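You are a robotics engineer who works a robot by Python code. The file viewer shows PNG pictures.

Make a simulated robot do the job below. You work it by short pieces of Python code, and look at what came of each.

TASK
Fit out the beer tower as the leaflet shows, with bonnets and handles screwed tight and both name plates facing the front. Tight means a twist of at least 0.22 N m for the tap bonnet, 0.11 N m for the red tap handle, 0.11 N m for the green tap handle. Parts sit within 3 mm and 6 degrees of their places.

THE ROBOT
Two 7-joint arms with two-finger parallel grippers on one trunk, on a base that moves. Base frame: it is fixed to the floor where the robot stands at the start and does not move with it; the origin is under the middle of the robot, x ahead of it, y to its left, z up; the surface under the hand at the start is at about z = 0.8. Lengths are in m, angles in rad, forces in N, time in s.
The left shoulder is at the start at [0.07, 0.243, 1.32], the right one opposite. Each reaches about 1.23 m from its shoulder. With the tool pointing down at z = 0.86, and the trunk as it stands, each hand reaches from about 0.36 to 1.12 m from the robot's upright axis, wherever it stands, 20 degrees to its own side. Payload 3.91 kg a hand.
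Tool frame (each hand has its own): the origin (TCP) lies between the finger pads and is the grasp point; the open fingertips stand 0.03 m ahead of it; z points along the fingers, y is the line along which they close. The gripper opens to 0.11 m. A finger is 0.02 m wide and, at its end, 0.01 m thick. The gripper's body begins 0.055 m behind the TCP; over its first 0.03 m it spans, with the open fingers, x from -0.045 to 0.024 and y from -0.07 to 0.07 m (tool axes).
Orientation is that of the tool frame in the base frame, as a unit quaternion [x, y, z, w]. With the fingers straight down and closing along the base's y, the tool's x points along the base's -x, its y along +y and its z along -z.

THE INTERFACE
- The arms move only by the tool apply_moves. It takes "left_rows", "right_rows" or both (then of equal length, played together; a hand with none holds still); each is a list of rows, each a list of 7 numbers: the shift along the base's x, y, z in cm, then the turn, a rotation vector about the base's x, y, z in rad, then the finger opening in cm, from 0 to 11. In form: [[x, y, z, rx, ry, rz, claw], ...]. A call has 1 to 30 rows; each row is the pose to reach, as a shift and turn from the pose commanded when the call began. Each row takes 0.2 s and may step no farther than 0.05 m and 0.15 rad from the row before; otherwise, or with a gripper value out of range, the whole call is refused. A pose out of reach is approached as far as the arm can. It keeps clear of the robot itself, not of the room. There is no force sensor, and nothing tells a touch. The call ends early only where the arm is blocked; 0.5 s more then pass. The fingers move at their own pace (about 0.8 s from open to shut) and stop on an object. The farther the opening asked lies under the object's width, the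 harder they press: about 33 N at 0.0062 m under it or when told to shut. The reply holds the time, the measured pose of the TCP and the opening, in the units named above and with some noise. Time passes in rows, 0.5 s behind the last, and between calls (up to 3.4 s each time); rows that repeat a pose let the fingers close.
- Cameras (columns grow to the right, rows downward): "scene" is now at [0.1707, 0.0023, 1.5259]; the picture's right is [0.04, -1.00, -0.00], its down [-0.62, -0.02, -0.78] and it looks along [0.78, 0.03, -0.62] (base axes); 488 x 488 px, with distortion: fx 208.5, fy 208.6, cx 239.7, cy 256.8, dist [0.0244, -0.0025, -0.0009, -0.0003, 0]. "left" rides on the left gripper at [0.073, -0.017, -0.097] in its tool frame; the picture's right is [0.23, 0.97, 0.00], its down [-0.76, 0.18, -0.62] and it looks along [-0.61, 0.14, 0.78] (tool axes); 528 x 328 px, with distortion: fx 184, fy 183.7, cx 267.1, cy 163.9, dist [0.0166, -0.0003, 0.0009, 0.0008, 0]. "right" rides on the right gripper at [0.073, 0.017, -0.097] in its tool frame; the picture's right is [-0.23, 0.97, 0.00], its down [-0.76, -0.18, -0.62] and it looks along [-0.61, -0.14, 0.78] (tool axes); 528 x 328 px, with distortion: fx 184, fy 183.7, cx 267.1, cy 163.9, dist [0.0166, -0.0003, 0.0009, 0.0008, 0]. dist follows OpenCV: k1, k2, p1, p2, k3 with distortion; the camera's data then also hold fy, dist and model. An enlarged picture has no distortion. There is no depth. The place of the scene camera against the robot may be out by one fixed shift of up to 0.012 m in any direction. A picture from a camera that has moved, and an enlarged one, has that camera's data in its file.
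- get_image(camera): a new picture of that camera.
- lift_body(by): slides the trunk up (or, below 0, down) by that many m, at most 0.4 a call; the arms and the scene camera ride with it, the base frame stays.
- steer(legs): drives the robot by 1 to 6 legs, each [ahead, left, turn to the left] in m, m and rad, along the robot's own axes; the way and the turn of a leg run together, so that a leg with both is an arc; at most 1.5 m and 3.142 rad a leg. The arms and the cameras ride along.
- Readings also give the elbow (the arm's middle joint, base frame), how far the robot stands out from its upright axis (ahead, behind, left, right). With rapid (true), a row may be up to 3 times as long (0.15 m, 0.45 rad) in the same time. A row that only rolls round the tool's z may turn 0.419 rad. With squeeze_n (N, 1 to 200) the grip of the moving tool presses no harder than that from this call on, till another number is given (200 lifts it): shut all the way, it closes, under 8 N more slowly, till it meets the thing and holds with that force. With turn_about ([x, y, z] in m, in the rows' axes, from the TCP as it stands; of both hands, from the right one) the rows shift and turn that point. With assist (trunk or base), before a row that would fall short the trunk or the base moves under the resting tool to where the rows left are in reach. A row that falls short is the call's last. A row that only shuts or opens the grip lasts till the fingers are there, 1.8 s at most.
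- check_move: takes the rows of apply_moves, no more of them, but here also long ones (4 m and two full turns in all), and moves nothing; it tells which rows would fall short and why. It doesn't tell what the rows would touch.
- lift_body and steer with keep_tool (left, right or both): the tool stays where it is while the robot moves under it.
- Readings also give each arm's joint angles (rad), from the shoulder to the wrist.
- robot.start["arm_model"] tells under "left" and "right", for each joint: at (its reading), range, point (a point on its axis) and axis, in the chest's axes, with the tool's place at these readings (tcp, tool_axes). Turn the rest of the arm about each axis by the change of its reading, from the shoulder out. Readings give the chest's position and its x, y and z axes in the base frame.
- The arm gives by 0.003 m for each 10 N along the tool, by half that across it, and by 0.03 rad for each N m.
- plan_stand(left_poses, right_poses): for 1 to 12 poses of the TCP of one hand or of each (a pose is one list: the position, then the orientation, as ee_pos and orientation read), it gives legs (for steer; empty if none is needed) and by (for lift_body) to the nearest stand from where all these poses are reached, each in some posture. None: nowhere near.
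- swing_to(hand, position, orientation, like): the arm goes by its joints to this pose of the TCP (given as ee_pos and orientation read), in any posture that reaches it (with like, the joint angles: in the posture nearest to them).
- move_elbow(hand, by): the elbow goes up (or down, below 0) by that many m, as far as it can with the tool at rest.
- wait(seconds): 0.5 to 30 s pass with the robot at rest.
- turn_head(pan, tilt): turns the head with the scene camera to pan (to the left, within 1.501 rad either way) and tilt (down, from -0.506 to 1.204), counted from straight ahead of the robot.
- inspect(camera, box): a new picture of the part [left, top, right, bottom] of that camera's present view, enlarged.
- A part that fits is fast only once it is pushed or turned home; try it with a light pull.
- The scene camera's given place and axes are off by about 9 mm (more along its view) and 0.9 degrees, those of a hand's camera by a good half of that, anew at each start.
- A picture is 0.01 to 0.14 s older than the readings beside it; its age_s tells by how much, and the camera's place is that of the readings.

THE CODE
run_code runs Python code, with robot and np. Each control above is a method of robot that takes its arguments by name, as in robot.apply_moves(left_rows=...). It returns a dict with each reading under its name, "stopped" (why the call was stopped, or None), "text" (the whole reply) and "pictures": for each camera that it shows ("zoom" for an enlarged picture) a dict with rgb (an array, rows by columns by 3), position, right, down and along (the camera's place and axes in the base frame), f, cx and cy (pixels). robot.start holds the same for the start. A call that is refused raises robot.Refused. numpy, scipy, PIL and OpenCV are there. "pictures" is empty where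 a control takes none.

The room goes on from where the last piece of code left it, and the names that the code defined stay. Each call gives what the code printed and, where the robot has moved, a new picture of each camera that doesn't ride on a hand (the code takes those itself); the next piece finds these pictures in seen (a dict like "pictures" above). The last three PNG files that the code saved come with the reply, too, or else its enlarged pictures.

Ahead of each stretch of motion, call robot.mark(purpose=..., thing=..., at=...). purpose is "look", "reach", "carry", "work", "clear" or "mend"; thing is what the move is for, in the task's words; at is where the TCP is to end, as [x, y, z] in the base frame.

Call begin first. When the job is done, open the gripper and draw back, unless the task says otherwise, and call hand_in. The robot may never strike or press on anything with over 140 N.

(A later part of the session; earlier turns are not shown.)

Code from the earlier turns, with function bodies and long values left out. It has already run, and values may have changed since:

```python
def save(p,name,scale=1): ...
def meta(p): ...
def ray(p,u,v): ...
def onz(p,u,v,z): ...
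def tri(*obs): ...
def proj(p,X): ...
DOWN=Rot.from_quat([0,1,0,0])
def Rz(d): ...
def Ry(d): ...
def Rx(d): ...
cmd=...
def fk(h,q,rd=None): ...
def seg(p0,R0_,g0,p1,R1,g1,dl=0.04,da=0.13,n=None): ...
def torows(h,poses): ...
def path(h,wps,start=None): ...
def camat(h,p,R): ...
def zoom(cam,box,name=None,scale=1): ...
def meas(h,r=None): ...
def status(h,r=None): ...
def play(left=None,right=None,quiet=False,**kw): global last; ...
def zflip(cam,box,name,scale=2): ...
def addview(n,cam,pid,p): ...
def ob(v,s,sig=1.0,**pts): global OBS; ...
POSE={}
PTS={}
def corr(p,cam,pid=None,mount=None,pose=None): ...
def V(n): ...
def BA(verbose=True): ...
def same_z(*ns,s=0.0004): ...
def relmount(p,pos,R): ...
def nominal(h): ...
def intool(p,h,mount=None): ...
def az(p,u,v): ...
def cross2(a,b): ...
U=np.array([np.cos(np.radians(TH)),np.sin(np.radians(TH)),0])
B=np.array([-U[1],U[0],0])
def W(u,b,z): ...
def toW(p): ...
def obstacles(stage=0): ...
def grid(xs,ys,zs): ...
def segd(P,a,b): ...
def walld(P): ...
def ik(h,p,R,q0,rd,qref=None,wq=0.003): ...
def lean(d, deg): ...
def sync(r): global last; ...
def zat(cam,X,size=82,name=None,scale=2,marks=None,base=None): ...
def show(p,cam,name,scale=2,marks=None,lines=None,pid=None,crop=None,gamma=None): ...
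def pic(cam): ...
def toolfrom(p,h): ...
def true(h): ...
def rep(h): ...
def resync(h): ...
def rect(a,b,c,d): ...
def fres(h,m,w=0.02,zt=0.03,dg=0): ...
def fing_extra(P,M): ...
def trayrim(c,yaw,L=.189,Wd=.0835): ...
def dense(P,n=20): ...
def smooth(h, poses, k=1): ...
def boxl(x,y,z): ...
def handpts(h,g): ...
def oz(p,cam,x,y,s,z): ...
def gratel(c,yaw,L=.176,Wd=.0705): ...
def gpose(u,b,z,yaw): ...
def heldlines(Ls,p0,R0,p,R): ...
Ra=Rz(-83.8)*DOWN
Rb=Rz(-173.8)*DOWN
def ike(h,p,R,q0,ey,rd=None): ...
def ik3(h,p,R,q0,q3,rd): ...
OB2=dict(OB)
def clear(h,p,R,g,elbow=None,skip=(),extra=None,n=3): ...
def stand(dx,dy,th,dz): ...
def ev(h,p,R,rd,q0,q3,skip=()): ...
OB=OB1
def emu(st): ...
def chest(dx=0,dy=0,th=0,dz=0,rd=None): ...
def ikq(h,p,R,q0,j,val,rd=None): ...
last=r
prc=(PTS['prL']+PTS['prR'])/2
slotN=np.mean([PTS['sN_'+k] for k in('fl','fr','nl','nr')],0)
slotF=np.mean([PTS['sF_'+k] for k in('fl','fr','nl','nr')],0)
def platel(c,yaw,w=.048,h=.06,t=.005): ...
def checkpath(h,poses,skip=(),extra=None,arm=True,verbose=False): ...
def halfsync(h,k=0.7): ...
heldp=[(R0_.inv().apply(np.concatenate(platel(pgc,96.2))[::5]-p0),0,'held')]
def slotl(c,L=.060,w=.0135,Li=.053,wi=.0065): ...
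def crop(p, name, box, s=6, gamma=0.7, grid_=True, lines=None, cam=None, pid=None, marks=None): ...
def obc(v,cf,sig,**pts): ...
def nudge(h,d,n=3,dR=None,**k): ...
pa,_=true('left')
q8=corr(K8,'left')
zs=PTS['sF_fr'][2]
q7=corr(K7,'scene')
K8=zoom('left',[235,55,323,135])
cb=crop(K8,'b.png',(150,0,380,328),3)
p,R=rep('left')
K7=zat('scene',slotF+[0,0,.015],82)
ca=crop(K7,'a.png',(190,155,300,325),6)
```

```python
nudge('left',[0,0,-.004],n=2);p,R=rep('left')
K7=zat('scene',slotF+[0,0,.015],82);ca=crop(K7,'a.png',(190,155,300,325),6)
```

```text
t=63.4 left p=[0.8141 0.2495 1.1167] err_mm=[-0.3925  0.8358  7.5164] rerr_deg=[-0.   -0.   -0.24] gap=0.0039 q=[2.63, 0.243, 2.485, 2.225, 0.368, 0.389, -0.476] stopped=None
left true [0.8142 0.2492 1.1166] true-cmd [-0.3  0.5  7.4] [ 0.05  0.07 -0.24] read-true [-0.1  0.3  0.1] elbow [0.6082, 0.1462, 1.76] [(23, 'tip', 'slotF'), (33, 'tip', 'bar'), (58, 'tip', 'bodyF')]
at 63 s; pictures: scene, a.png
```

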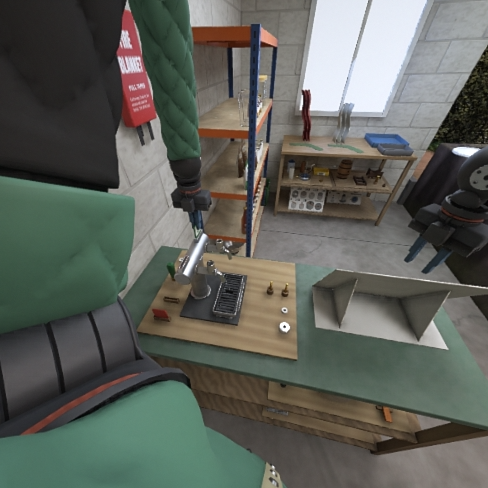

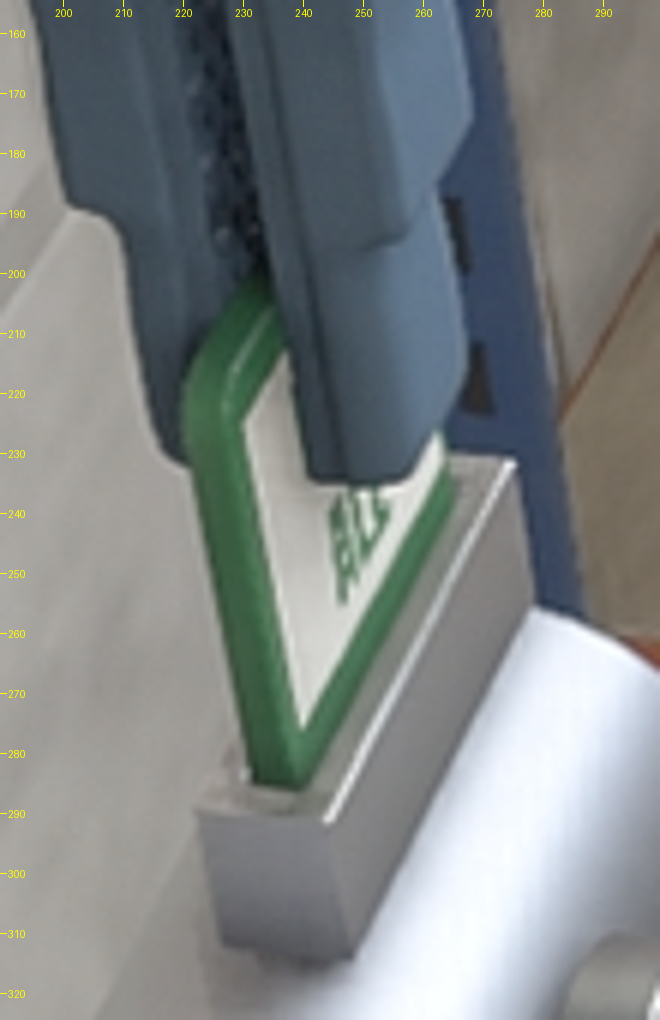

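```python
OB['plateF']=OB2['plateF'];OB.pop('pg',None)
c=cmd['left'];p0=c['p'].copy()
pg=prc+[0,0,.008]
wp=[dict(p=p0+[0,0,.006],g=0,n=1),dict(g=2.5,n=1),dict(p=p0+[0,0,.045],dl=.025),dict(p=pg+.01*B+[0,0,.25],R=Rz(-100)*DOWN),dict(p=pg+.005*B+[0,0,.10],R=Ra),dict(p=pg+[0,0,.045],dl=.03),dict(p=pg+[0,0,.032],n=1)]
ps=path('left',wp);ps=ps[:2]+smooth('left',ps)[2:];checkpath('left',ps+[(pg,Ra,2.5)],skip=['pr','plateF'],verbose=True)
```

```text
0 [ 2.63  0.23  2.49  2.23  0.37  0.4  -0.47] 0.0 [0.62 0.14 1.75]
1 [ 2.63  0.23  2.49  2.23  0.37  0.4  -0.47] 0.0 [0.62 0.14 1.75]
2 [ 2.65  0.2   2.47  2.23  0.36  0.43 -0.46] 0.0 [0.6  0.13 1.76]
3 [ 2.68  0.19  2.45  2.24  0.36  0.46 -0.46] 0.0 [0.59 0.13 1.77]
4 [ 2.69  0.17  2.42  2.27  0.41  0.45 -0.4 ] 0.0 [0.58 0.12 1.78]
5 [ 2.7   0.16  2.39  2.31  0.45  0.43 -0.35] 0.0 [0.58 0.12 1.78]
6 [ 2.7   0.16  2.36  2.35  0.5   0.41 -0.3 ] 0.0 [0.57 0.12 1.78]
7 [ 2.71  0.16  2.32  2.39  0.55  0.4  -0.26] 0.0 [0.57 0.13 1.78]
8 [ 2.72  0.17  2.28  2.42  0.59  0.38 -0.21] 0.0 [0.57 0.13 1.79]
9 [ 2.73  0.17  2.25  2.46  0.64  0.36 -0.17] 0.0 [0.56 0.14 1.79]
10 [ 2.74  0.18  2.2   2.49  0.68  0.34 -0.13] 0.0 [0.56 0.14 1.79]
11 [ 2.74  0.19  2.16  2.49  0.69  0.37 -0.06] 0.0122 [0.56 0.15 1.79]
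12 [2.74 0.21 2.11 2.49 0.68 0.39 0.03] 0.0241 [0.57 0.16 1.79]
13 [2.74 0.25 2.09 2.49 0.67 0.37 0.13] 0.0328 [0.57 0.18 1.78]
14 [2.75 0.35 2.11 2.49 0.66 0.27 0.2 ] 0.035 [0.58 0.23 1.77]
15 [2.75 0.47 2.16 2.49 0.65 0.14 0.28] 0.0317 [0.6  0.29 1.74]
16 [2.76 0.59 2.19 2.49 0.64 0.   0.35] 0.0252 [0.61 0.34 1.71]
17 [ 2.76  0.7   2.22  2.49  0.63 -0.13  0.42] 0.0166 [0.61 0.39 1.67]
18 [ 2.76  0.8   2.25  2.49  0.59 -0.24  0.43] 0.0075 [0.62 0.43 1.64]
19 [ 2.76  0.87  2.26  2.49  0.57 -0.32  0.44] 0.0 [0.62 0.45 1.61]
20 [ 2.74  0.91  2.28  2.47  0.56 -0.35  0.44] 0.0 [0.62 0.47 1.59]
21 [ 2.7   1.    2.32  2.44  0.54 -0.4   0.43] 0.0 [0.63 0.49 1.55]
rows 22 clear [(15, 'elbow', 'wall', 21), (21, 'tip', 'slotF', 0), (31, 'tip', 'bar', 0), (35, 'box', 'bar', 20), (43, 'body', 'bar', 20), (47, 'ball', 'bar', 21)] q_end [ 2.7   1.    2.32  2.44  0.54 -0.4   0.43] elbow [0.63 0.49 1.55] elbow-wall 0.085
at 63 s; pictures: none, as the robot has not moved
```

```python
def simq(h,q,poses,rd=None):
    rd=rd or chest();out=[]
    for p,R,g in poses:
        q,e,el=ik(h,p,R,q,rd);out.append((q,e,el))
    return out
mid=W(-.055,.228,0)
wpB=[dict(p=mid+[0,0,1.13],R=Rz(-115)*DOWN),dict(p=mid+[0,0,1.0],R=Ra),dict(p=W(-.10,.223,.94)),dict(p=pg+[0,0,.04],dl=.03),dict(p=pg+[0,0,.03],n=1)]
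st=(p0+[0,0,.045],Rb,2.5);psB=path('left',wpB,start=st)
qn=np.array(last['left_joint angles'])
for v in(2.65,2.45,2.3):
    q1,e,el=ikq('left',st[0],Rb,qn,0,v);print(v,q1.round(2),el.round(2))
    S=simq('left',q1,psB+[(pg,Ra,2.5)])
    for (q,e,el),ps_ in list(zip(S,psB+[(pg,Ra,2.5)]))[::3]+[(S[-1],(pg,Ra,2.5))]: print('    ',q.round(2),round(e,4),el.round(2),clear('left',*ps_,el,skip=['pr'])[:2])
```

```text
2.65 [ 2.65  0.14  2.44  2.23  0.45  0.49 -0.55] [0.59 0.1  1.77]
     [ 2.65  0.14  2.4   2.26  0.5   0.48 -0.49] 0.0 [0.59 0.1  1.77] [(15, 'tip', 'plateF'), (53, 'finger', 'plateF')]
     [ 2.66  0.16  2.3   2.34  0.63  0.44 -0.34] 0.0 [0.59 0.11 1.77] [(41, 'tip', 'plateF'), (57, 'finger', 'plateF')]
     [ 2.67  0.19  2.19  2.41  0.77  0.41 -0.21] 0.0 [0.59 0.13 1.77] [(77, 'tip', 'bar'), (81, 'tip', 'slotN')]
     [ 2.63  0.32  2.21  2.42  0.95  0.28 -0.08] 0.0 [0.63 0.19 1.74] [(62, 'tip', 'bar'), (77, 'finger', 'bar')]
     [2.65 0.57 2.32 2.39 1.13 0.03 0.03] 0.0 [0.65 0.31 1.69] [(43, 'box', 'bar'), (55, 'box', 'slotN')]
     [ 2.86  0.92  2.25  2.46  0.86 -0.36  0.13] 0.0 [0.59 0.49 1.6 ] [(14, 'elbow', 'wall'), (27, 'box', 'bar')]
     [ 2.89  1.08  2.21  2.44  0.74 -0.48  0.17] 0.0 [0.58 0.54 1.53] [(-35, 'elbow', 'wall'), (6, 'forearm', 'wall')]
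     [ 2.89  1.08  2.21  2.44  0.74 -0.48  0.17] 0.0 [0.58 0.54 1.53] [(-35, 'elbow', 'wall'), (6, 'forearm', 'wall')]
2.45 [ 2.45 -0.06  2.28  2.23  0.93  0.69 -0.97] [ 0.63 -0.03  1.72]
     [ 2.45 -0.05  2.25  2.26  0.97  0.69 -0.91] 0.0 [ 0.63 -0.03  1.71] [(15, 'tip', 'plateF'), (53, 'finger', 'plateF')]
     [ 2.43 -0.02  2.16  2.34  1.07  0.68 -0.73] 0.0 [ 0.64 -0.02  1.71] [(41, 'tip', 'plateF'), (57, 'finger', 'plateF')]
     [ 2.41  0.03  2.07  2.41  1.17  0.68 -0.56] 0.0 [0.66 0.01 1.7 ] [(77, 'tip', 'bar'), (81, 'tip', 'slotN')]
     [ 2.34  0.13  2.11  2.42  1.37  0.62 -0.42] 0.0 [0.7  0.05 1.67] [(62, 'tip', 'bar'), (77, 'finger', 'bar')]
     [ 2.23  0.24  2.23  2.39  1.63  0.56 -0.31] 0.0 [0.75 0.09 1.61] [(43, 'box', 'bar'), (55, 'box', 'slotN')]
     [ 2.02  0.29  2.31  2.46  2.01  0.7  -0.65] 0.0 [0.8  0.09 1.51] [(27, 'box', 'bar'), (42, 'flange', 'bar')]
     [ 1.89  0.31  2.39  2.44  2.16  0.77 -0.75] 0.0 [0.83 0.09 1.45] [(43, 'box', 'bar'), (44, 'forearm', 'slotN')]
     [ 1.89  0.31  2.39  2.44  2.16  0.77 -0.75] 0.0 [0.83 0.09 1.45] [(43, 'box', 'bar'), (44, 'forearm', 'slotN')]
2.3 [ 2.3  -0.17  2.15  2.23  1.12  0.86 -1.12] [ 0.65 -0.11  1.66]
     [ 2.29 -0.16  2.13  2.26  1.15  0.86 -1.05] 0.0 [ 0.66 -0.1   1.66] [(15, 'tip', 'plateF'), (53, 'finger', 'plateF')]
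     [ 2.27 -0.12  2.05  2.34  1.22  0.86 -0.85] 0.0 [ 0.67 -0.08  1.65] [(41, 'tip', 'plateF'), (57, 'finger', 'plateF')]
     [ 2.24 -0.05  1.98  2.41  1.29  0.86 -0.66] 0.0 [ 0.69 -0.05  1.64] [(77, 'tip', 'bar'), (81, 'tip', 'slotN')]
     [ 2.17  0.03  2.03  2.42  1.46  0.83 -0.47] 0.0 [ 0.74 -0.02  1.6 ] [(62, 'tip', 'bar'), (77, 'finger', 'bar')]
     [ 2.07  0.13  2.16  2.39  1.67  0.78 -0.28] 0.0 [0.78 0.01 1.55] [(43, 'box', 'bar'), (55, 'box', 'slotN')]
     [ 1.9   0.18  2.26  2.46  1.98  0.85 -0.56] 0.0 [0.81 0.02 1.46] [(27, 'box', 'bar'), (42, 'flange', 'bar')]
     [ 1.79  0.21  2.35  2.44  2.12  0.89 -0.64] 0.0 [0.83 0.03 1.4 ] [(35, 'forearm', 'slotN'), (40, 'forearm', 'bar')]
     [ 1.79  0.21  2.35  2.44  2.12  0.89 -0.64] 0.0 [0.83 0.03 1.4 ] [(35, 'forearm', 'slotN'), (40, 'forearm', 'bar')]
at 63 s; pictures: none, as the robot has not moved
```

```python
robot.mark(purpose='clear',thing='green name plate',at=(p0+[0,0,.05]).tolist())
r=play(left=path('left',[dict(p=p0+[0,0,.006],n=1),dict(g=2.5,n=1),dict(p=p0+[0,0,.05],dl=.025)]));rep('left')
K9=zat('scene',slotF+[0,0,.015],82);show(K9,'scene','a.png',2,lines=platel(slotF+[0,0,.047],6.2),gamma=.7)
robot.mark(purpose='reach',thing='red name plate',at=pg.tolist())
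r=robot.move_elbow(hand='left',by=-0.045);last=r;print(r['text']);rep('left')
```

```text
t=65.5 left p=[0.8139 0.2483 1.1621] err_mm=[-0.5925 -0.3642  2.9164] rerr_deg=[-0.01  0.11 -0.24] gap=0.025 q=[2.69, 0.175, 2.45, 2.229, 0.358, 0.478, -0.464] stopped=None
left true [0.814  0.248  1.1602] true-cmd [-0.5 -0.6  1. ] [ 0.01  0.18 -0.15] read-true [-0.1  0.3  1.9] elbow [0.5723, 0.1257, 1.7863] [(26, 'tip', 'plateF'), (63, 'finger', 'plateF'), (67, 'tip', 'slotF')]
t: 66.9
left_ee_pos: [0.8133, 0.2496, 1.1616]
left_orientation: [0.999, 0.052, -0.001, 0.0]
left_finger_gap: 0.025
left_joint angles: [2.496, -0.024, 2.299, 2.231, 0.874, 0.654, -0.932]
left_elbow: [0.6106, -0.0077, 1.7384]
right_ee_pos: [0.7361, -0.3599, 1.1802]
right_orientation: [0.916, -0.402, 0.002, -0.001]
right_finger_gap: 0.03
right_joint angles: [2.101, 0.45, -2.086, 1.957, -1.213, 1.168, 1.693]
right_elbow: [0.3964, -0.6863, 1.5608]
trunk travel left (down, up): [-0.766, 0.174]
robot x, y, heading: [0.1232, -0.0599, -0.445]
stands out: [0.768, 0.27, 0.654, 0.538]
chest position: [0.1359, -0.0654, 1.3193]
chest axes: [[0.9027, -0.4301, -0.0093], [0.4302, 0.9028, -0.0007], [0.0087, -0.0034, 1.0]]
head pan, tilt: [0.721, 0.75]
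left true [0.8142 0.2495 1.1601] true-cmd [-0.3  0.8  0.9] [-0.01  0.15 -0.22] read-true [-0.9  0.1  1.5] elbow [0.6106, -0.0077, 1.7384] [(26, 'tip', 'plateF'), (63, 'finger', 'plateF'), (67, 'tip', 'slotF')]
at 67 s; pictures: scene, a.png
```

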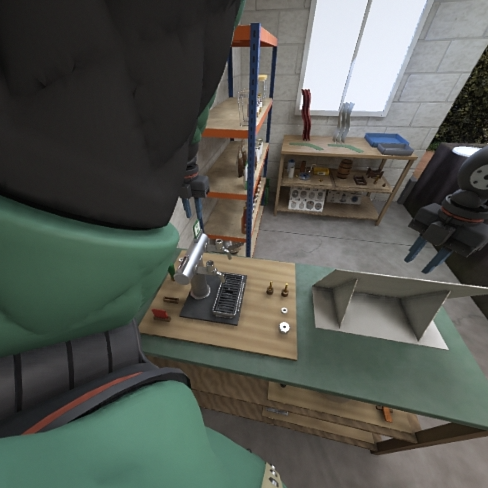

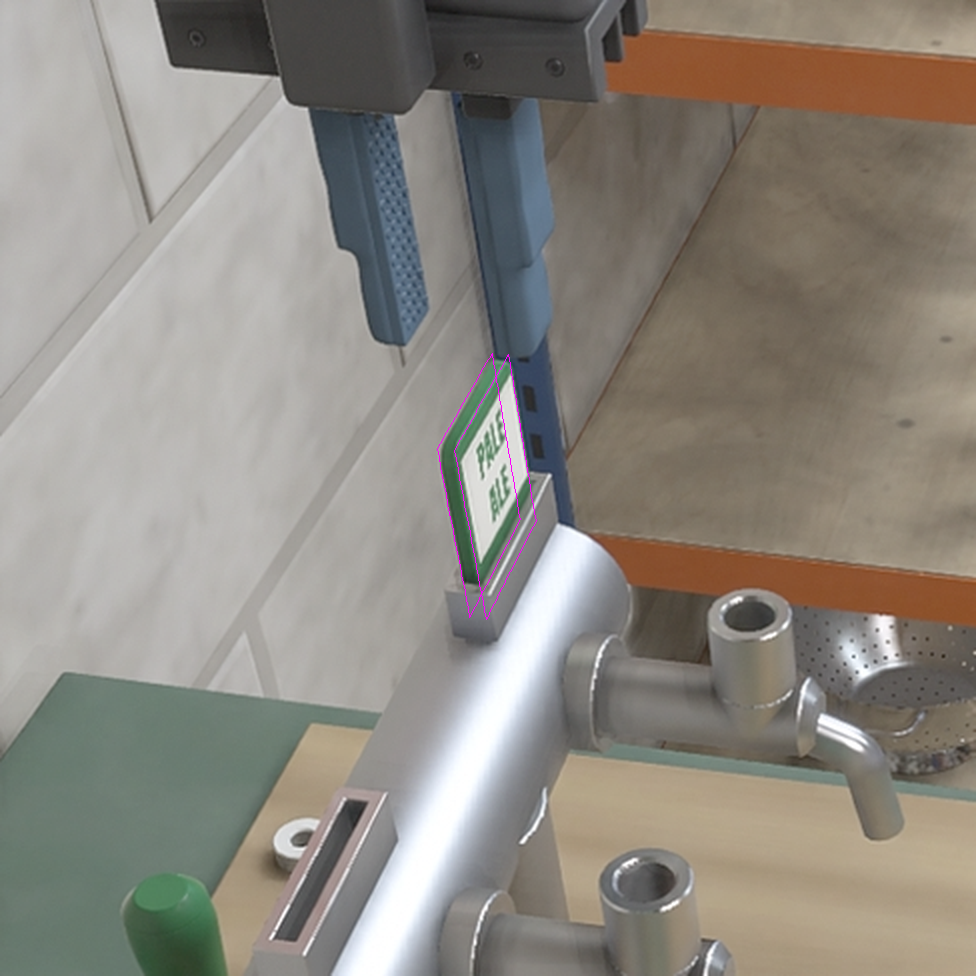

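```python
halfsync('left')
ps=smooth('left',path('left',wpB));checkpath('left',ps+[(pg,Ra,2.5)],skip=['pr'])
t=robot.check_move(left_rows=torows('left',ps+[(pg,Ra,2.5)]))['text'];print(t)
if t.startswith('every'):
    r=play(left=ps);rep('left')
    K4=zat('left',prc-[0,0,.02],150);show(K4,'left','a.png',2,lines=platel(prc,96.2),gamma=.7)
```

```text
rows 19 clear [(17, 'tip', 'plateF', 1), (24, 'box', 'bar', 14), (41, 'flange', 'bar', 14), (43, 'body', 'bar', 16), (46, 'forearm', 'slotN', 18), (47, 'ball', 'bar', 18)] q_end [ 1.92  0.34  2.39  2.44  2.17  0.73 -0.78] elbow [0.82 0.1  1.46] elbow-wall 0.472
every row is in reach
t=71.7 left p=[0.5965 0.3291 0.9148] err_mm=[0.5959 0.2907 0.7436] rerr_deg=[ 0.09 -0.08 -0.2 ] gap=0.025 q=[1.997, 0.34, 2.354, 2.47, 2.129, 0.707, -0.782] stopped=None
left true [0.5965 0.3278 0.9127] true-cmd [ 0.6 -1.  -1.4] [ 0.05 -0.03 -0.14] read-true [0.  1.3 2.1] elbow [0.8024, 0.1115, 1.5044] [(12, 'tip', 'pr'), (34, 'box', 'bar'), (42, 'body', 'bar')]
at 72 s; pictures: scene, a.png
```

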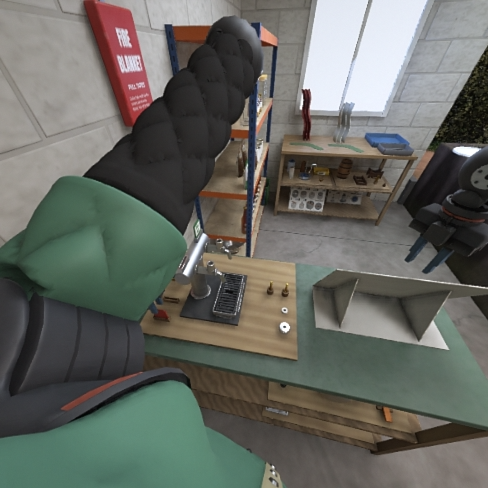

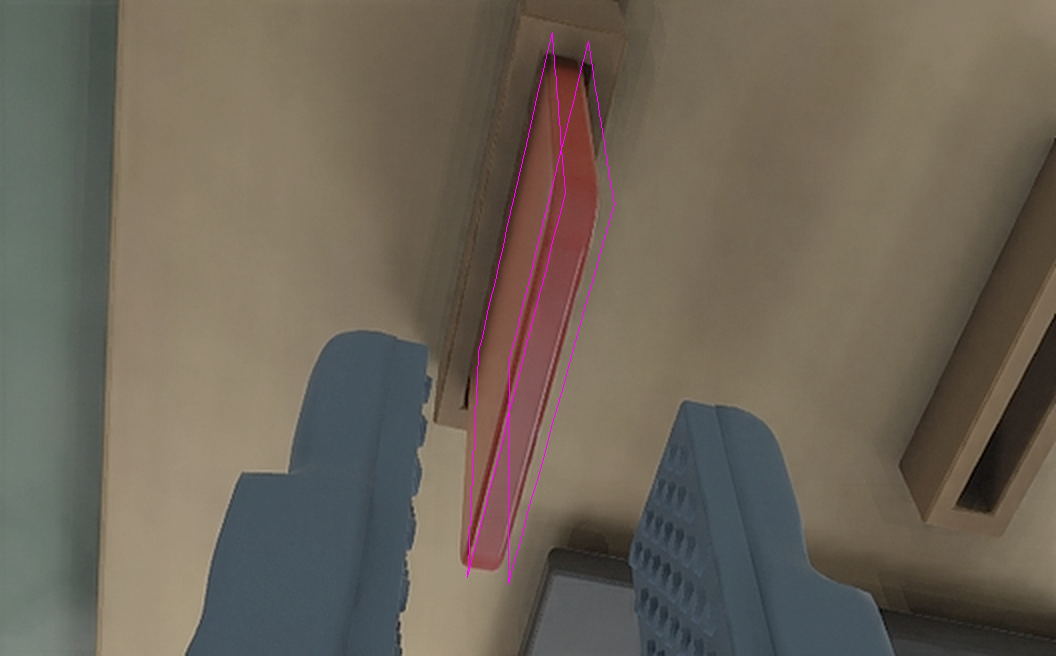

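```python
halfsync('left');pg=prc-0.0012*U+[0,0,.008]
r=play(left=path('left',[dict(p=pg+[0,0,.008],R=Ra,n=2),dict(p=pg,n=1),dict(n=1),dict(g=0,n=1)]));p0,R0_=rep('left')
K5=zat('left',prc-[0,0,.02],170);show(K5,'left','a.png',2,lines=platel(prc-0.0012*U,96.2),gamma=.7)
PRt=R0_.inv().apply(prc-p0);print(PRt)
wp=[dict(p=pg+[0,0,.03],dl=.015),dict(p=W(-.105,.223,.95)),dict(p=mid+[0,0,1.02]),dict(p=mid+[0,0,1.13],R=Rz(-110)*DOWN),dict(p=slotN+.025*B+[0,0,.093],R=Rz(-160)*DOWN),dict(p=slotN-0.001*U+[0,0,.078],R=Rb,n=2),dict(p=slotN-0.001*U+[0,0,.074],n=1)]
ps=smooth('left',path('left',wp));checkpath('left',ps,skip=['pr'],extra=heldp,verbose=True)
print(robot.check_move(left_rows=torows('left',ps))['text'])
```

```text
t=73.3 left p=[0.5951 0.3292 0.8866] err_mm=[0.3889 0.5203 2.5436] rerr_deg=[ 0.08  0.09 -0.2 ] gap=0.0036 q=[1.927, 0.354, 2.403, 2.44, 2.19, 0.73, -0.808] stopped=None
left true [0.5951 0.3286 0.8859] true-cmd [ 0.4 -0.   1.9] [ 0.08 -0.1  -0.14] read-true [0.  0.6 0.7] elbow [0.8151, 0.115, 1.4673] [(-3, 'tip', 'pr'), (19, 'finger', 'pr'), (43, 'box', 'bar')]
[0.0001 0.0008 0.0099]
0 [ 1.96  0.34  2.37  2.46  2.16  0.72 -0.79] 0.0 [0.82 0.11 1.48]
1 [ 2.01  0.34  2.35  2.47  2.11  0.7  -0.77] 0.0 [0.81 0.11 1.5 ]
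2 [ 2.06  0.32  2.32  2.47  2.05  0.65 -0.71] 0.0 [0.8  0.11 1.53]
3 [ 2.13  0.31  2.29  2.46  1.95  0.61 -0.63] 0.0 [0.79 0.11 1.56]
4 [ 2.19  0.29  2.26  2.44  1.84  0.57 -0.53] 0.0 [0.77 0.11 1.59]
5 [ 2.24  0.26  2.23  2.43  1.7   0.55 -0.4 ] 0.0 [0.75 0.1  1.61]
6 [ 2.27  0.21  2.2   2.42  1.58  0.57 -0.28] 0.0 [0.74 0.08 1.63]
7 [ 2.3   0.17  2.15  2.42  1.48  0.6  -0.3 ] 0.0 [0.73 0.06 1.65]
8 [ 2.33  0.13  2.11  2.43  1.39  0.62 -0.34] 0.0 [0.71 0.05 1.67]
9 [ 2.36  0.08  2.07  2.43  1.3   0.65 -0.39] 0.0 [0.69 0.03 1.68]
10 [ 2.39  0.05  2.05  2.44  1.22  0.67 -0.44] 0.0 [0.67 0.02 1.7 ]
11 [ 2.42  0.03  2.05  2.45  1.19  0.67 -0.52] 0.0 [0.66 0.01 1.71]
12 [ 2.45  0.01  2.08  2.46  1.17  0.65 -0.61] 0.0 [0.65 0.01 1.72]
13 [ 2.47 -0.01  2.1   2.48  1.15  0.63 -0.7 ] 0.0 [0.63 0.   1.73]
14 [ 2.5  -0.02  2.13  2.49  1.12  0.61 -0.78] 0.0 [0.62 0.   1.74]
15 [ 2.52 -0.03  2.15  2.49  1.09  0.59 -0.85] 0.0031 [ 0.61 -0.    1.74]
16 [ 2.55 -0.04  2.18  2.49  1.04  0.58 -0.9 ] 0.0077 [ 0.6  -0.    1.75]
17 [ 2.58 -0.04  2.22  2.49  0.99  0.56 -0.95] 0.0118 [0.59 0.   1.76]
18 [ 2.6  -0.02  2.27  2.49  0.94  0.52 -1.  ] 0.0152 [0.58 0.01 1.77]
19 [ 2.63  0.01  2.32  2.49  0.89  0.47 -1.05] 0.0173 [0.58 0.03 1.77]
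20 [ 2.64  0.03  2.34  2.49  0.87  0.44 -1.02] 0.0181 [0.58 0.05 1.77]
rows 21 clear [(3, 'held', 'slotN', 20), (13, 'held', 'bar', 20), (24, 'box', 'bar', 3), (42, 'tip', 'slotN', 20), (43, 'flange', 'bar', 2), (44, 'body', 'bar', 1)] q_end [ 2.64  0.03  2.34  2.49  0.87  0.44 -1.02] elbow [0.58 0.05 1.77] elbow-wall 0.48
every row is in reach
at 73 s; pictures: scene, a.png
```

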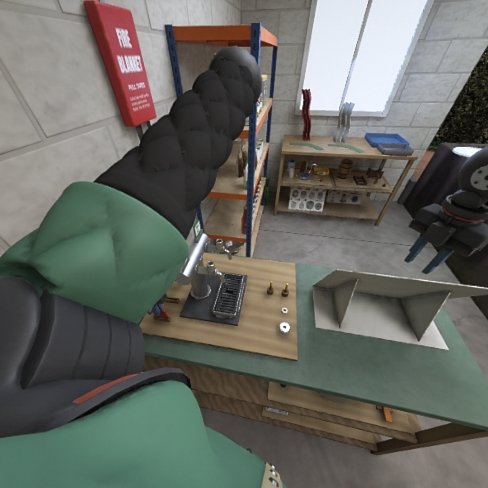

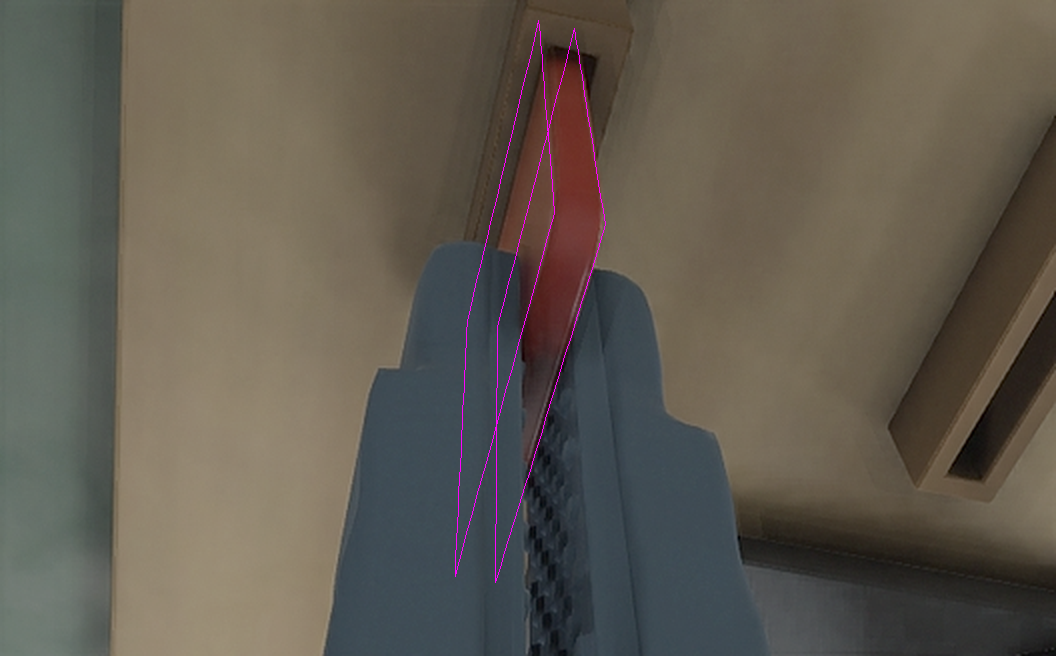

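```python
robot.mark(purpose='carry',thing='red name plate',at=(slotN+[0,0,.057]).tolist())
wp=[dict(p=pg+[0,0,.03],dl=.015),dict(p=W(-.105,.223,.95)),dict(p=mid+[0,0,1.02]),dict(p=W(-.04,.215,1.14),R=Rz(-115)*DOWN)]
r=play(left=smooth('left',path('left',wp)));rep('left')
r=robot.steer(legs=[[-0.045,0,0]]);last=r;print(r['robot x, y, heading'],r['stopped'])
for h in cmd: resync(h)
rep('left');rep('right')
wp=[dict(p=slotN+.025*B+[0,0,.093],R=Rz(-160)*DOWN),dict(p=slotN+[0,0,.082],R=Rb,n=2),dict(p=slotN+[0,0,.078],n=1)]
ps=smooth('left',path('left',wp));checkpath('left',ps,skip=['pr'],extra=heldp,verbose=True)
print(robot.check_move(left_rows=torows('left',ps))['text'])
```

```text
t=76.3 left p=[0.6927 0.3349 1.1429] err_mm=[-1.2089  2.0536  2.9   ] rerr_deg=[0.13 0.22 0.25] gap=0.0036 q=[2.466, 0.051, 2.08, 2.409, 1.108, 0.634, -0.393] stopped=None
left true [0.6939 0.3333 1.1418] true-cmd [0.  0.5 1.8] [0.06 0.13 0.15] read-true [-1.2  1.6  1.1] elbow [0.6339, 0.0297, 1.7314] [(89, 'tip', 'bar'), (92, 'tip', 'slotN'), (110, 'body', 'plateF')]
[0.0815, -0.0392, -0.444] None
left true [0.6489 0.3555 1.1433] true-cmd [0. 0. 0.] [0. 0. 0.] read-true [0.4 1.  0.3] elbow [0.5924, 0.05, 1.7296] [(110, 'tip', 'bar'), (115, 'tip', 'slotN'), (121, 'cam', 'wall')]
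right true [ 0.6922 -0.3381  1.1831] true-cmd [0. 0. 0.] [0. 0. 0.] read-true [ 0.2  0.3 -0. ] elbow [0.3521, -0.6676, 1.5583] [(100, 'tip', 'leaf'), (131, 'finger', 'leaf'), (167, 'body', 'leaf')]
0 [ 2.48  0.02  2.11  2.42  1.08  0.62 -0.45] 0.0 [0.59 0.04 1.73]
1 [ 2.5   0.01  2.14  2.43  1.06  0.61 -0.52] 0.0 [0.58 0.04 1.74]
2 [ 2.52 -0.    2.17  2.43  1.04  0.59 -0.58] 0.0 [0.57 0.03 1.74]
3 [ 2.54 -0.02  2.2   2.44  1.02  0.57 -0.64] 0.0 [0.56 0.03 1.75]
4 [ 2.56 -0.03  2.24  2.44  0.99  0.56 -0.7 ] 0.0 [0.55 0.03 1.75]
5 [ 2.57 -0.04  2.27  2.44  0.97  0.55 -0.76] 0.0 [0.54 0.02 1.76]
6 [ 2.59 -0.04  2.31  2.45  0.94  0.53 -0.82] 0.0 [0.54 0.02 1.76]
7 [ 2.6  -0.04  2.35  2.45  0.92  0.5  -0.89] 0.0 [0.53 0.03 1.77]
8 [ 2.62 -0.02  2.39  2.45  0.9   0.46 -0.96] 0.0 [0.53 0.04 1.77]
9 [ 2.61 -0.01  2.4   2.45  0.91  0.45 -0.96] 0.0 [0.53 0.04 1.77]
rows 10 clear [(7, 'held', 'slotN', 9), (17, 'held', 'bar', 9), (46, 'held', 'bodyN', 9), (50, 'tip', 'slotN', 8), (92, 'tip', 'bar', 1)] q_end [ 2.61 -0.01  2.4   2.45  0.91  0.45 -0.96] elbow [0.53 0.04 1.77] elbow-wall 0.523
every row is in reach
at 78 s; pictures: scene
```

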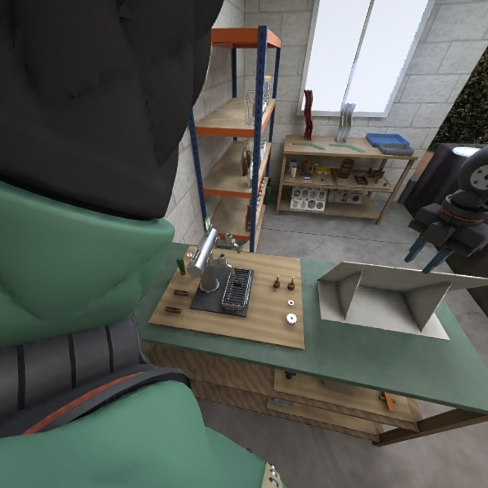

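```python
r=play(left=ps);p,R=rep('left')
pc=p+R.apply([PRt[0],0,PRt[2]]);print(toW(pc))
K7=zat('scene',slotN+[0,0,.015],82);show(K7,'scene','c.png',2,lines=platel(pc,6.2)+slotl(slotN),marks=['tapF','tapN'],gamma=.7)
ca=crop(K7,'a.png',(180,155,300,335),6)
K8=zoom('left',[235,55,323,135]);cb=crop(K8,'b.png',(150,0,380,328),3)
```

```text
t=81.0 left p=[0.6749 0.234  1.1389] err_mm=[ 2.2848 -0.4126 -0.8624] rerr_deg=[ 0.01 -0.11 -0.01] gap=0.0036 q=[2.616, 0.002, 2.4, 2.456, 0.934, 0.44, -1.0] stopped=None
left true [0.6769 0.2331 1.1389] true-cmd [ 4.3 -1.3 -0.9] [-0.01 -0.19  0.01] read-true [-2.   0.9  0. ] elbow [0.5312, 0.0445, 1.7756] [(45, 'tip', 'slotN'), (55, 'tip', 'bar'), (79, 'tip', 'bodyN')]
[-0.0676  0.1176  1.129 ]
at 81 s; pictures: scene, c.png, a.png, b.png
```

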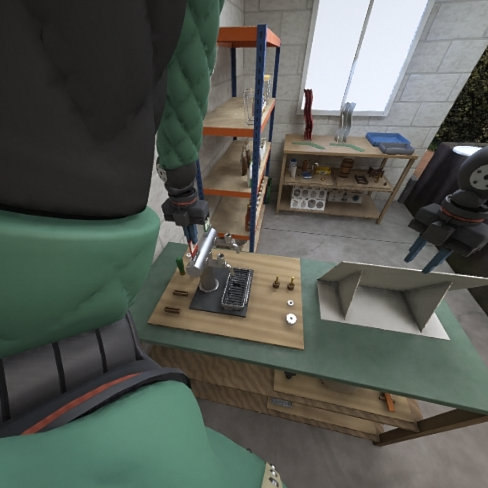

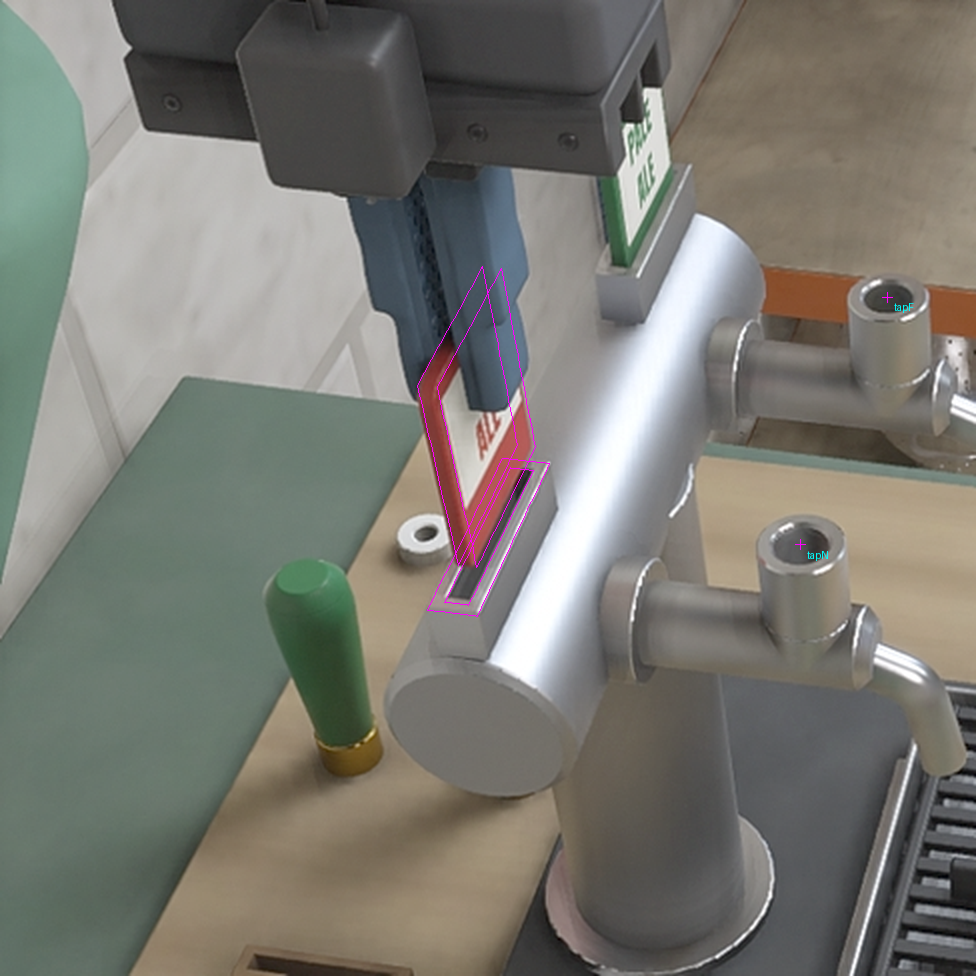

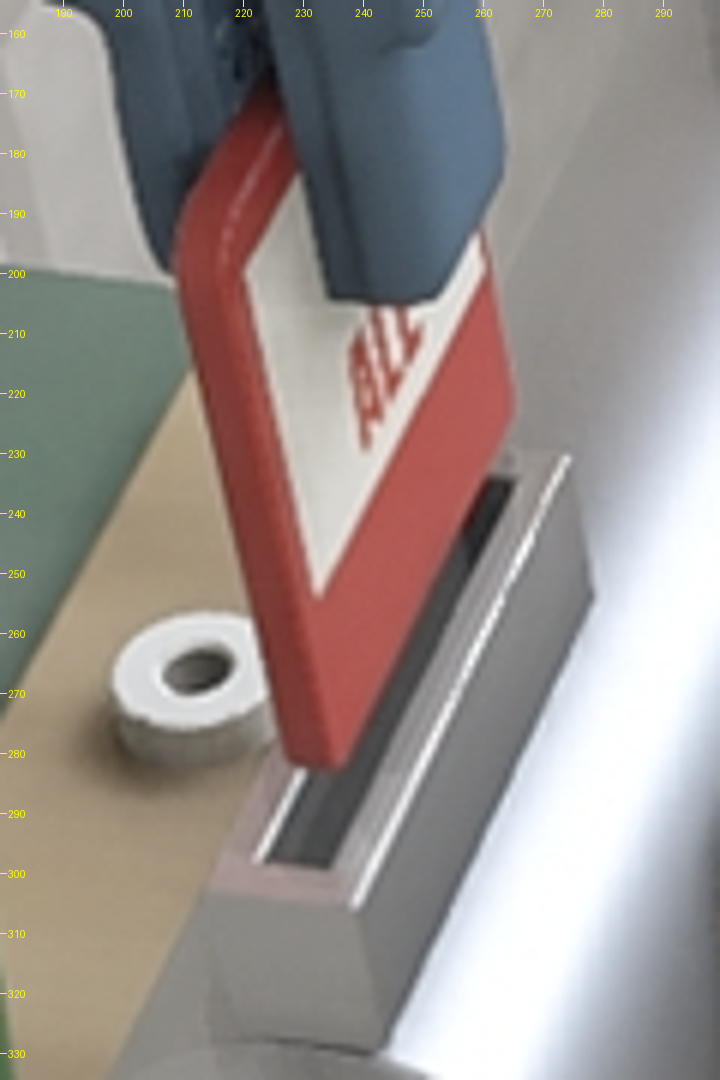

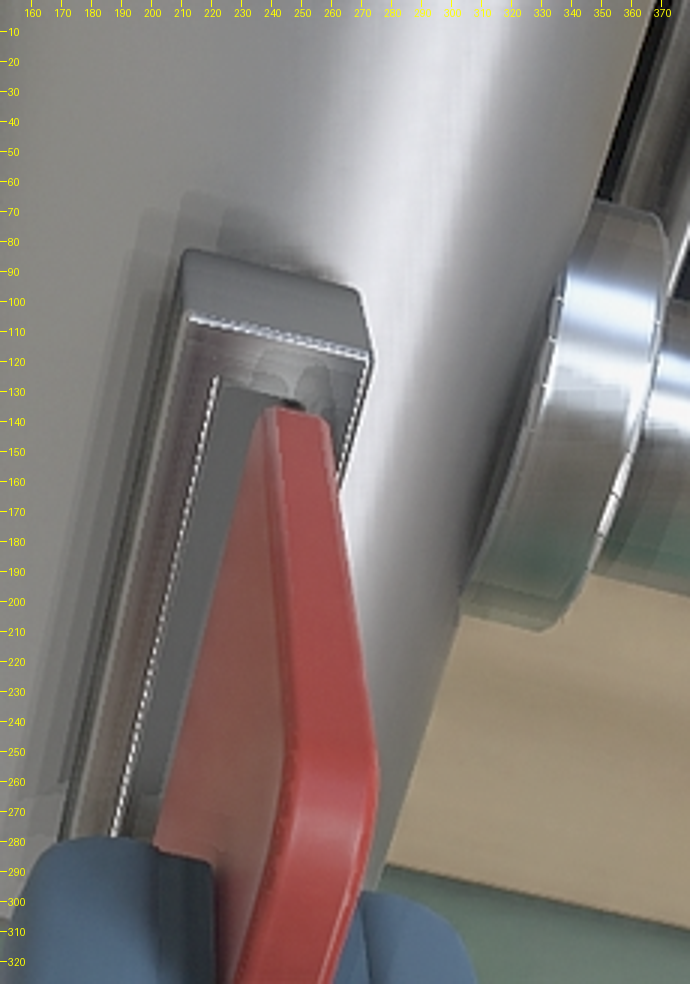

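```python
addview('K7b','scene','s8',K7);addview('K8b','left','l5',K8)
obc('K7b',ca,.6,sN_fr=(571,456),sN_nr=(355,909),sN_nl=(207,891),iN_fr=(516,480),rp_ff=(517,415))
ob('K7b',2,1,tapF=(889,297),tapN=(801,545),hg=(302,575),w2=(425,535))
obc('K8b',cb,1,sN_fl=(188,317),sN_fr=(370,357),iN_fr=(310,401),rp_ff=(328,418))
BA(verbose=[])
for n in['iN_fr','rp_ff','sN_fl','sN_fr','sN_nl','sN_nr']: print(n,toW(PTS[n]))
print(POSE['l5'],POSE['s8'])
zb=PTS['rp_ff'][2];zs=PTS['sN_nr'][2]
for xy in[(344,772),(289,766)]: print(toW(onz(V('K7b'),*ca(*xy),zb)))
for xy in[(329,870),(262,862)]: print(toW(onz(V('K7b'),*ca(*xy),zs)))
print(toW(onz(V('K8b'),*cb(263,406),zb)),toW(onz(V('K8b'),*cb(220,382),zs)))
```

```text
rms 0.4486084437078516 bad [('ZR2', 'grNR', [2.3, 2.5])]
scene [ 2.  -1.3 11.8] [-0.13 -0.18 -0.1 ] sd [1.3 1.7 1.5] [0.08 0.09 0.07]
left [-1.9 -0.9  7.2] [-0.45  0.2   0.04] sd [0.2 1.1 1.4] [0.07 0.08 0.06]
right [-5.6  2.5  5.2] [ 0.53 -0.09 -0.09] sd [0.2 1.1 1.4] [0.07 0.07 0.06]
iN_fr [-0.0455  0.1163  1.0625]
rp_ff [-0.0443  0.1156  1.0694]
sN_fl [-0.0419  0.126   1.0627]
sN_fr [-0.0416  0.1128  1.0624]
sN_nl [-0.1013  0.1257  1.0629]
sN_nr [-0.1006  0.1126  1.0622]
[-0.0006  0.0002  0.0002  0.0001  0.0002 -0.    ] [ 0.0001  0.     -0.0001 -0.0001 -0.0001  0.0001]
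[-0.0916  0.1156  1.0694]
[-0.0917  0.1205  1.0694]
[-0.0965  0.1165  1.0622]
[-0.0965  0.1225  1.0622]
[-0.0446  0.1201  1.0694] [-0.0457  0.1227  1.0622]
at 81 s; pictures: none, as the robot has not moved
```

```python
pa,_=true('left')
nudge('left',-0.003*U+0.0016*B-[0,0,.0045]);p,R=rep('left');print('moved',toW(p)-toW(pa))
K7=zat('scene',slotN+[0,0,.015],82);ca=crop(K7,'a.png',(180,155,300,335),6)
K8=zoom('left',[235,55,323,135]);cb=crop(K8,'b.png',(150,0,380,328),3)
```

```text
t=81.9 left p=[0.672  0.2326 1.1336] err_mm=[ 2.5401 -3.0793 -1.6624] rerr_deg=[ 0.01 -0.11 -0.13] gap=0.0036 q=[2.618, 0.016, 2.407, 2.463, 0.942, 0.417, -1.012] stopped=None
left true [0.6722 0.2335 1.1333] true-cmd [ 2.8 -2.2 -2. ] [ 0.04 -0.15 -0.01] read-true [-0.2 -0.9  0.3] elbow [0.5306, 0.0517, 1.7723] [(39, 'tip', 'slotN'), (49, 'tip', 'bar'), (74, 'tip', 'bodyN')]
moved [-0.0046  0.0009 -0.0056]
at 82 s; pictures: scene, a.png, b.png
```

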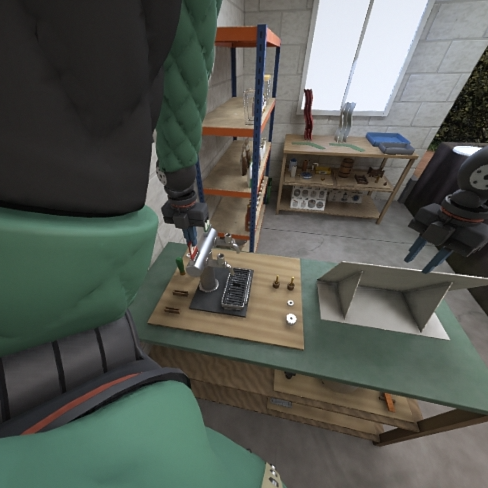

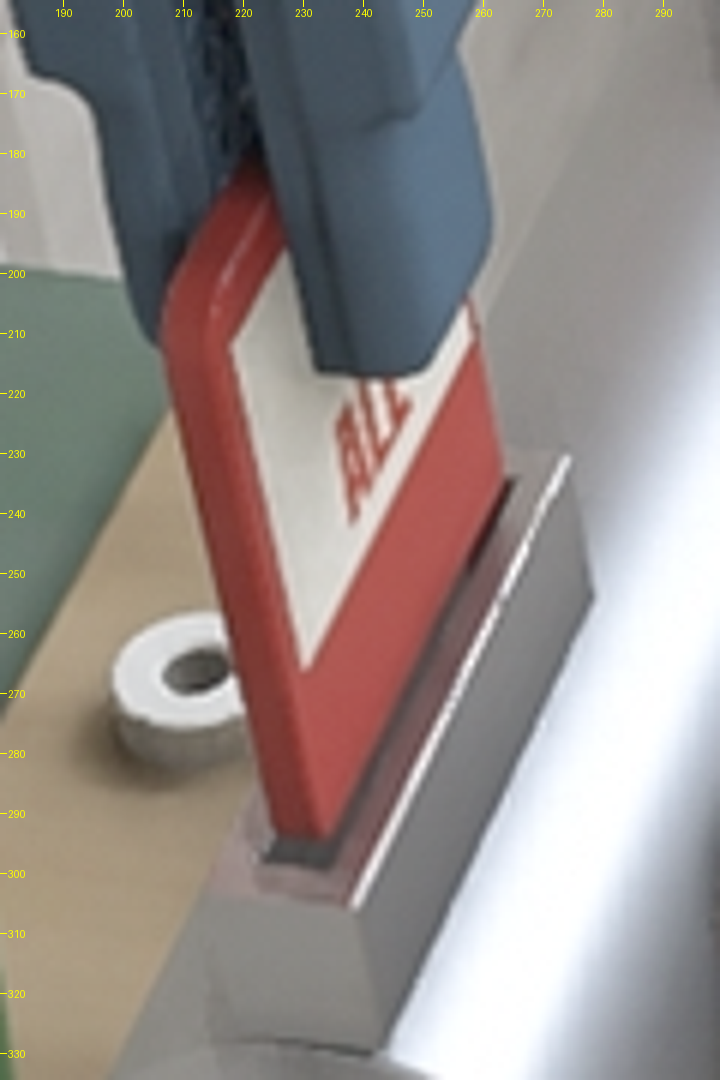

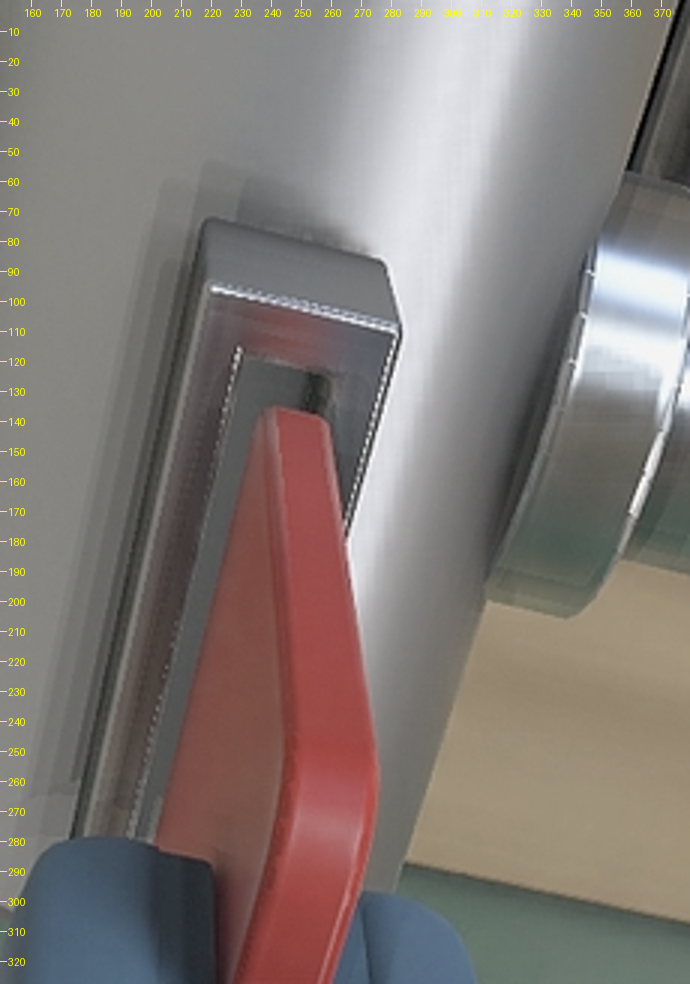

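```python
c=cmd['left'];p0=c['p'].copy()
r=play(left=path('left',[dict(p=p0+0.0006*B-[0,0,.004],n=2),dict(p=p0+0.0006*B-[0,0,.019],n=3)]));p,R=rep('left')
K7=zat('scene',slotN+[0,0,.015],82);ca=crop(K7,'a.png',(180,155,300,335),6)
```

```text
t=83.3 left p=[0.6721 0.2353 1.1188] err_mm=[ 2.7049 -0.9758  2.5376] rerr_deg=[ 0.13 -0.22 -0.01] gap=0.0036 q=[2.609, 0.063, 2.431, 2.461, 0.967, 0.365, -1.037] stopped=None
left true [0.6728 0.235  1.1173] true-cmd [ 3.5 -1.3  1. ] [ 0.13 -0.28  0.01] read-true [-0.7  0.3  1.5] elbow [0.5462, 0.0713, 1.7701] [(23, 'tip', 'slotN'), (33, 'tip', 'bar'), (59, 'tip', 'bodyN')]
at 83 s; pictures: scene, a.png
```

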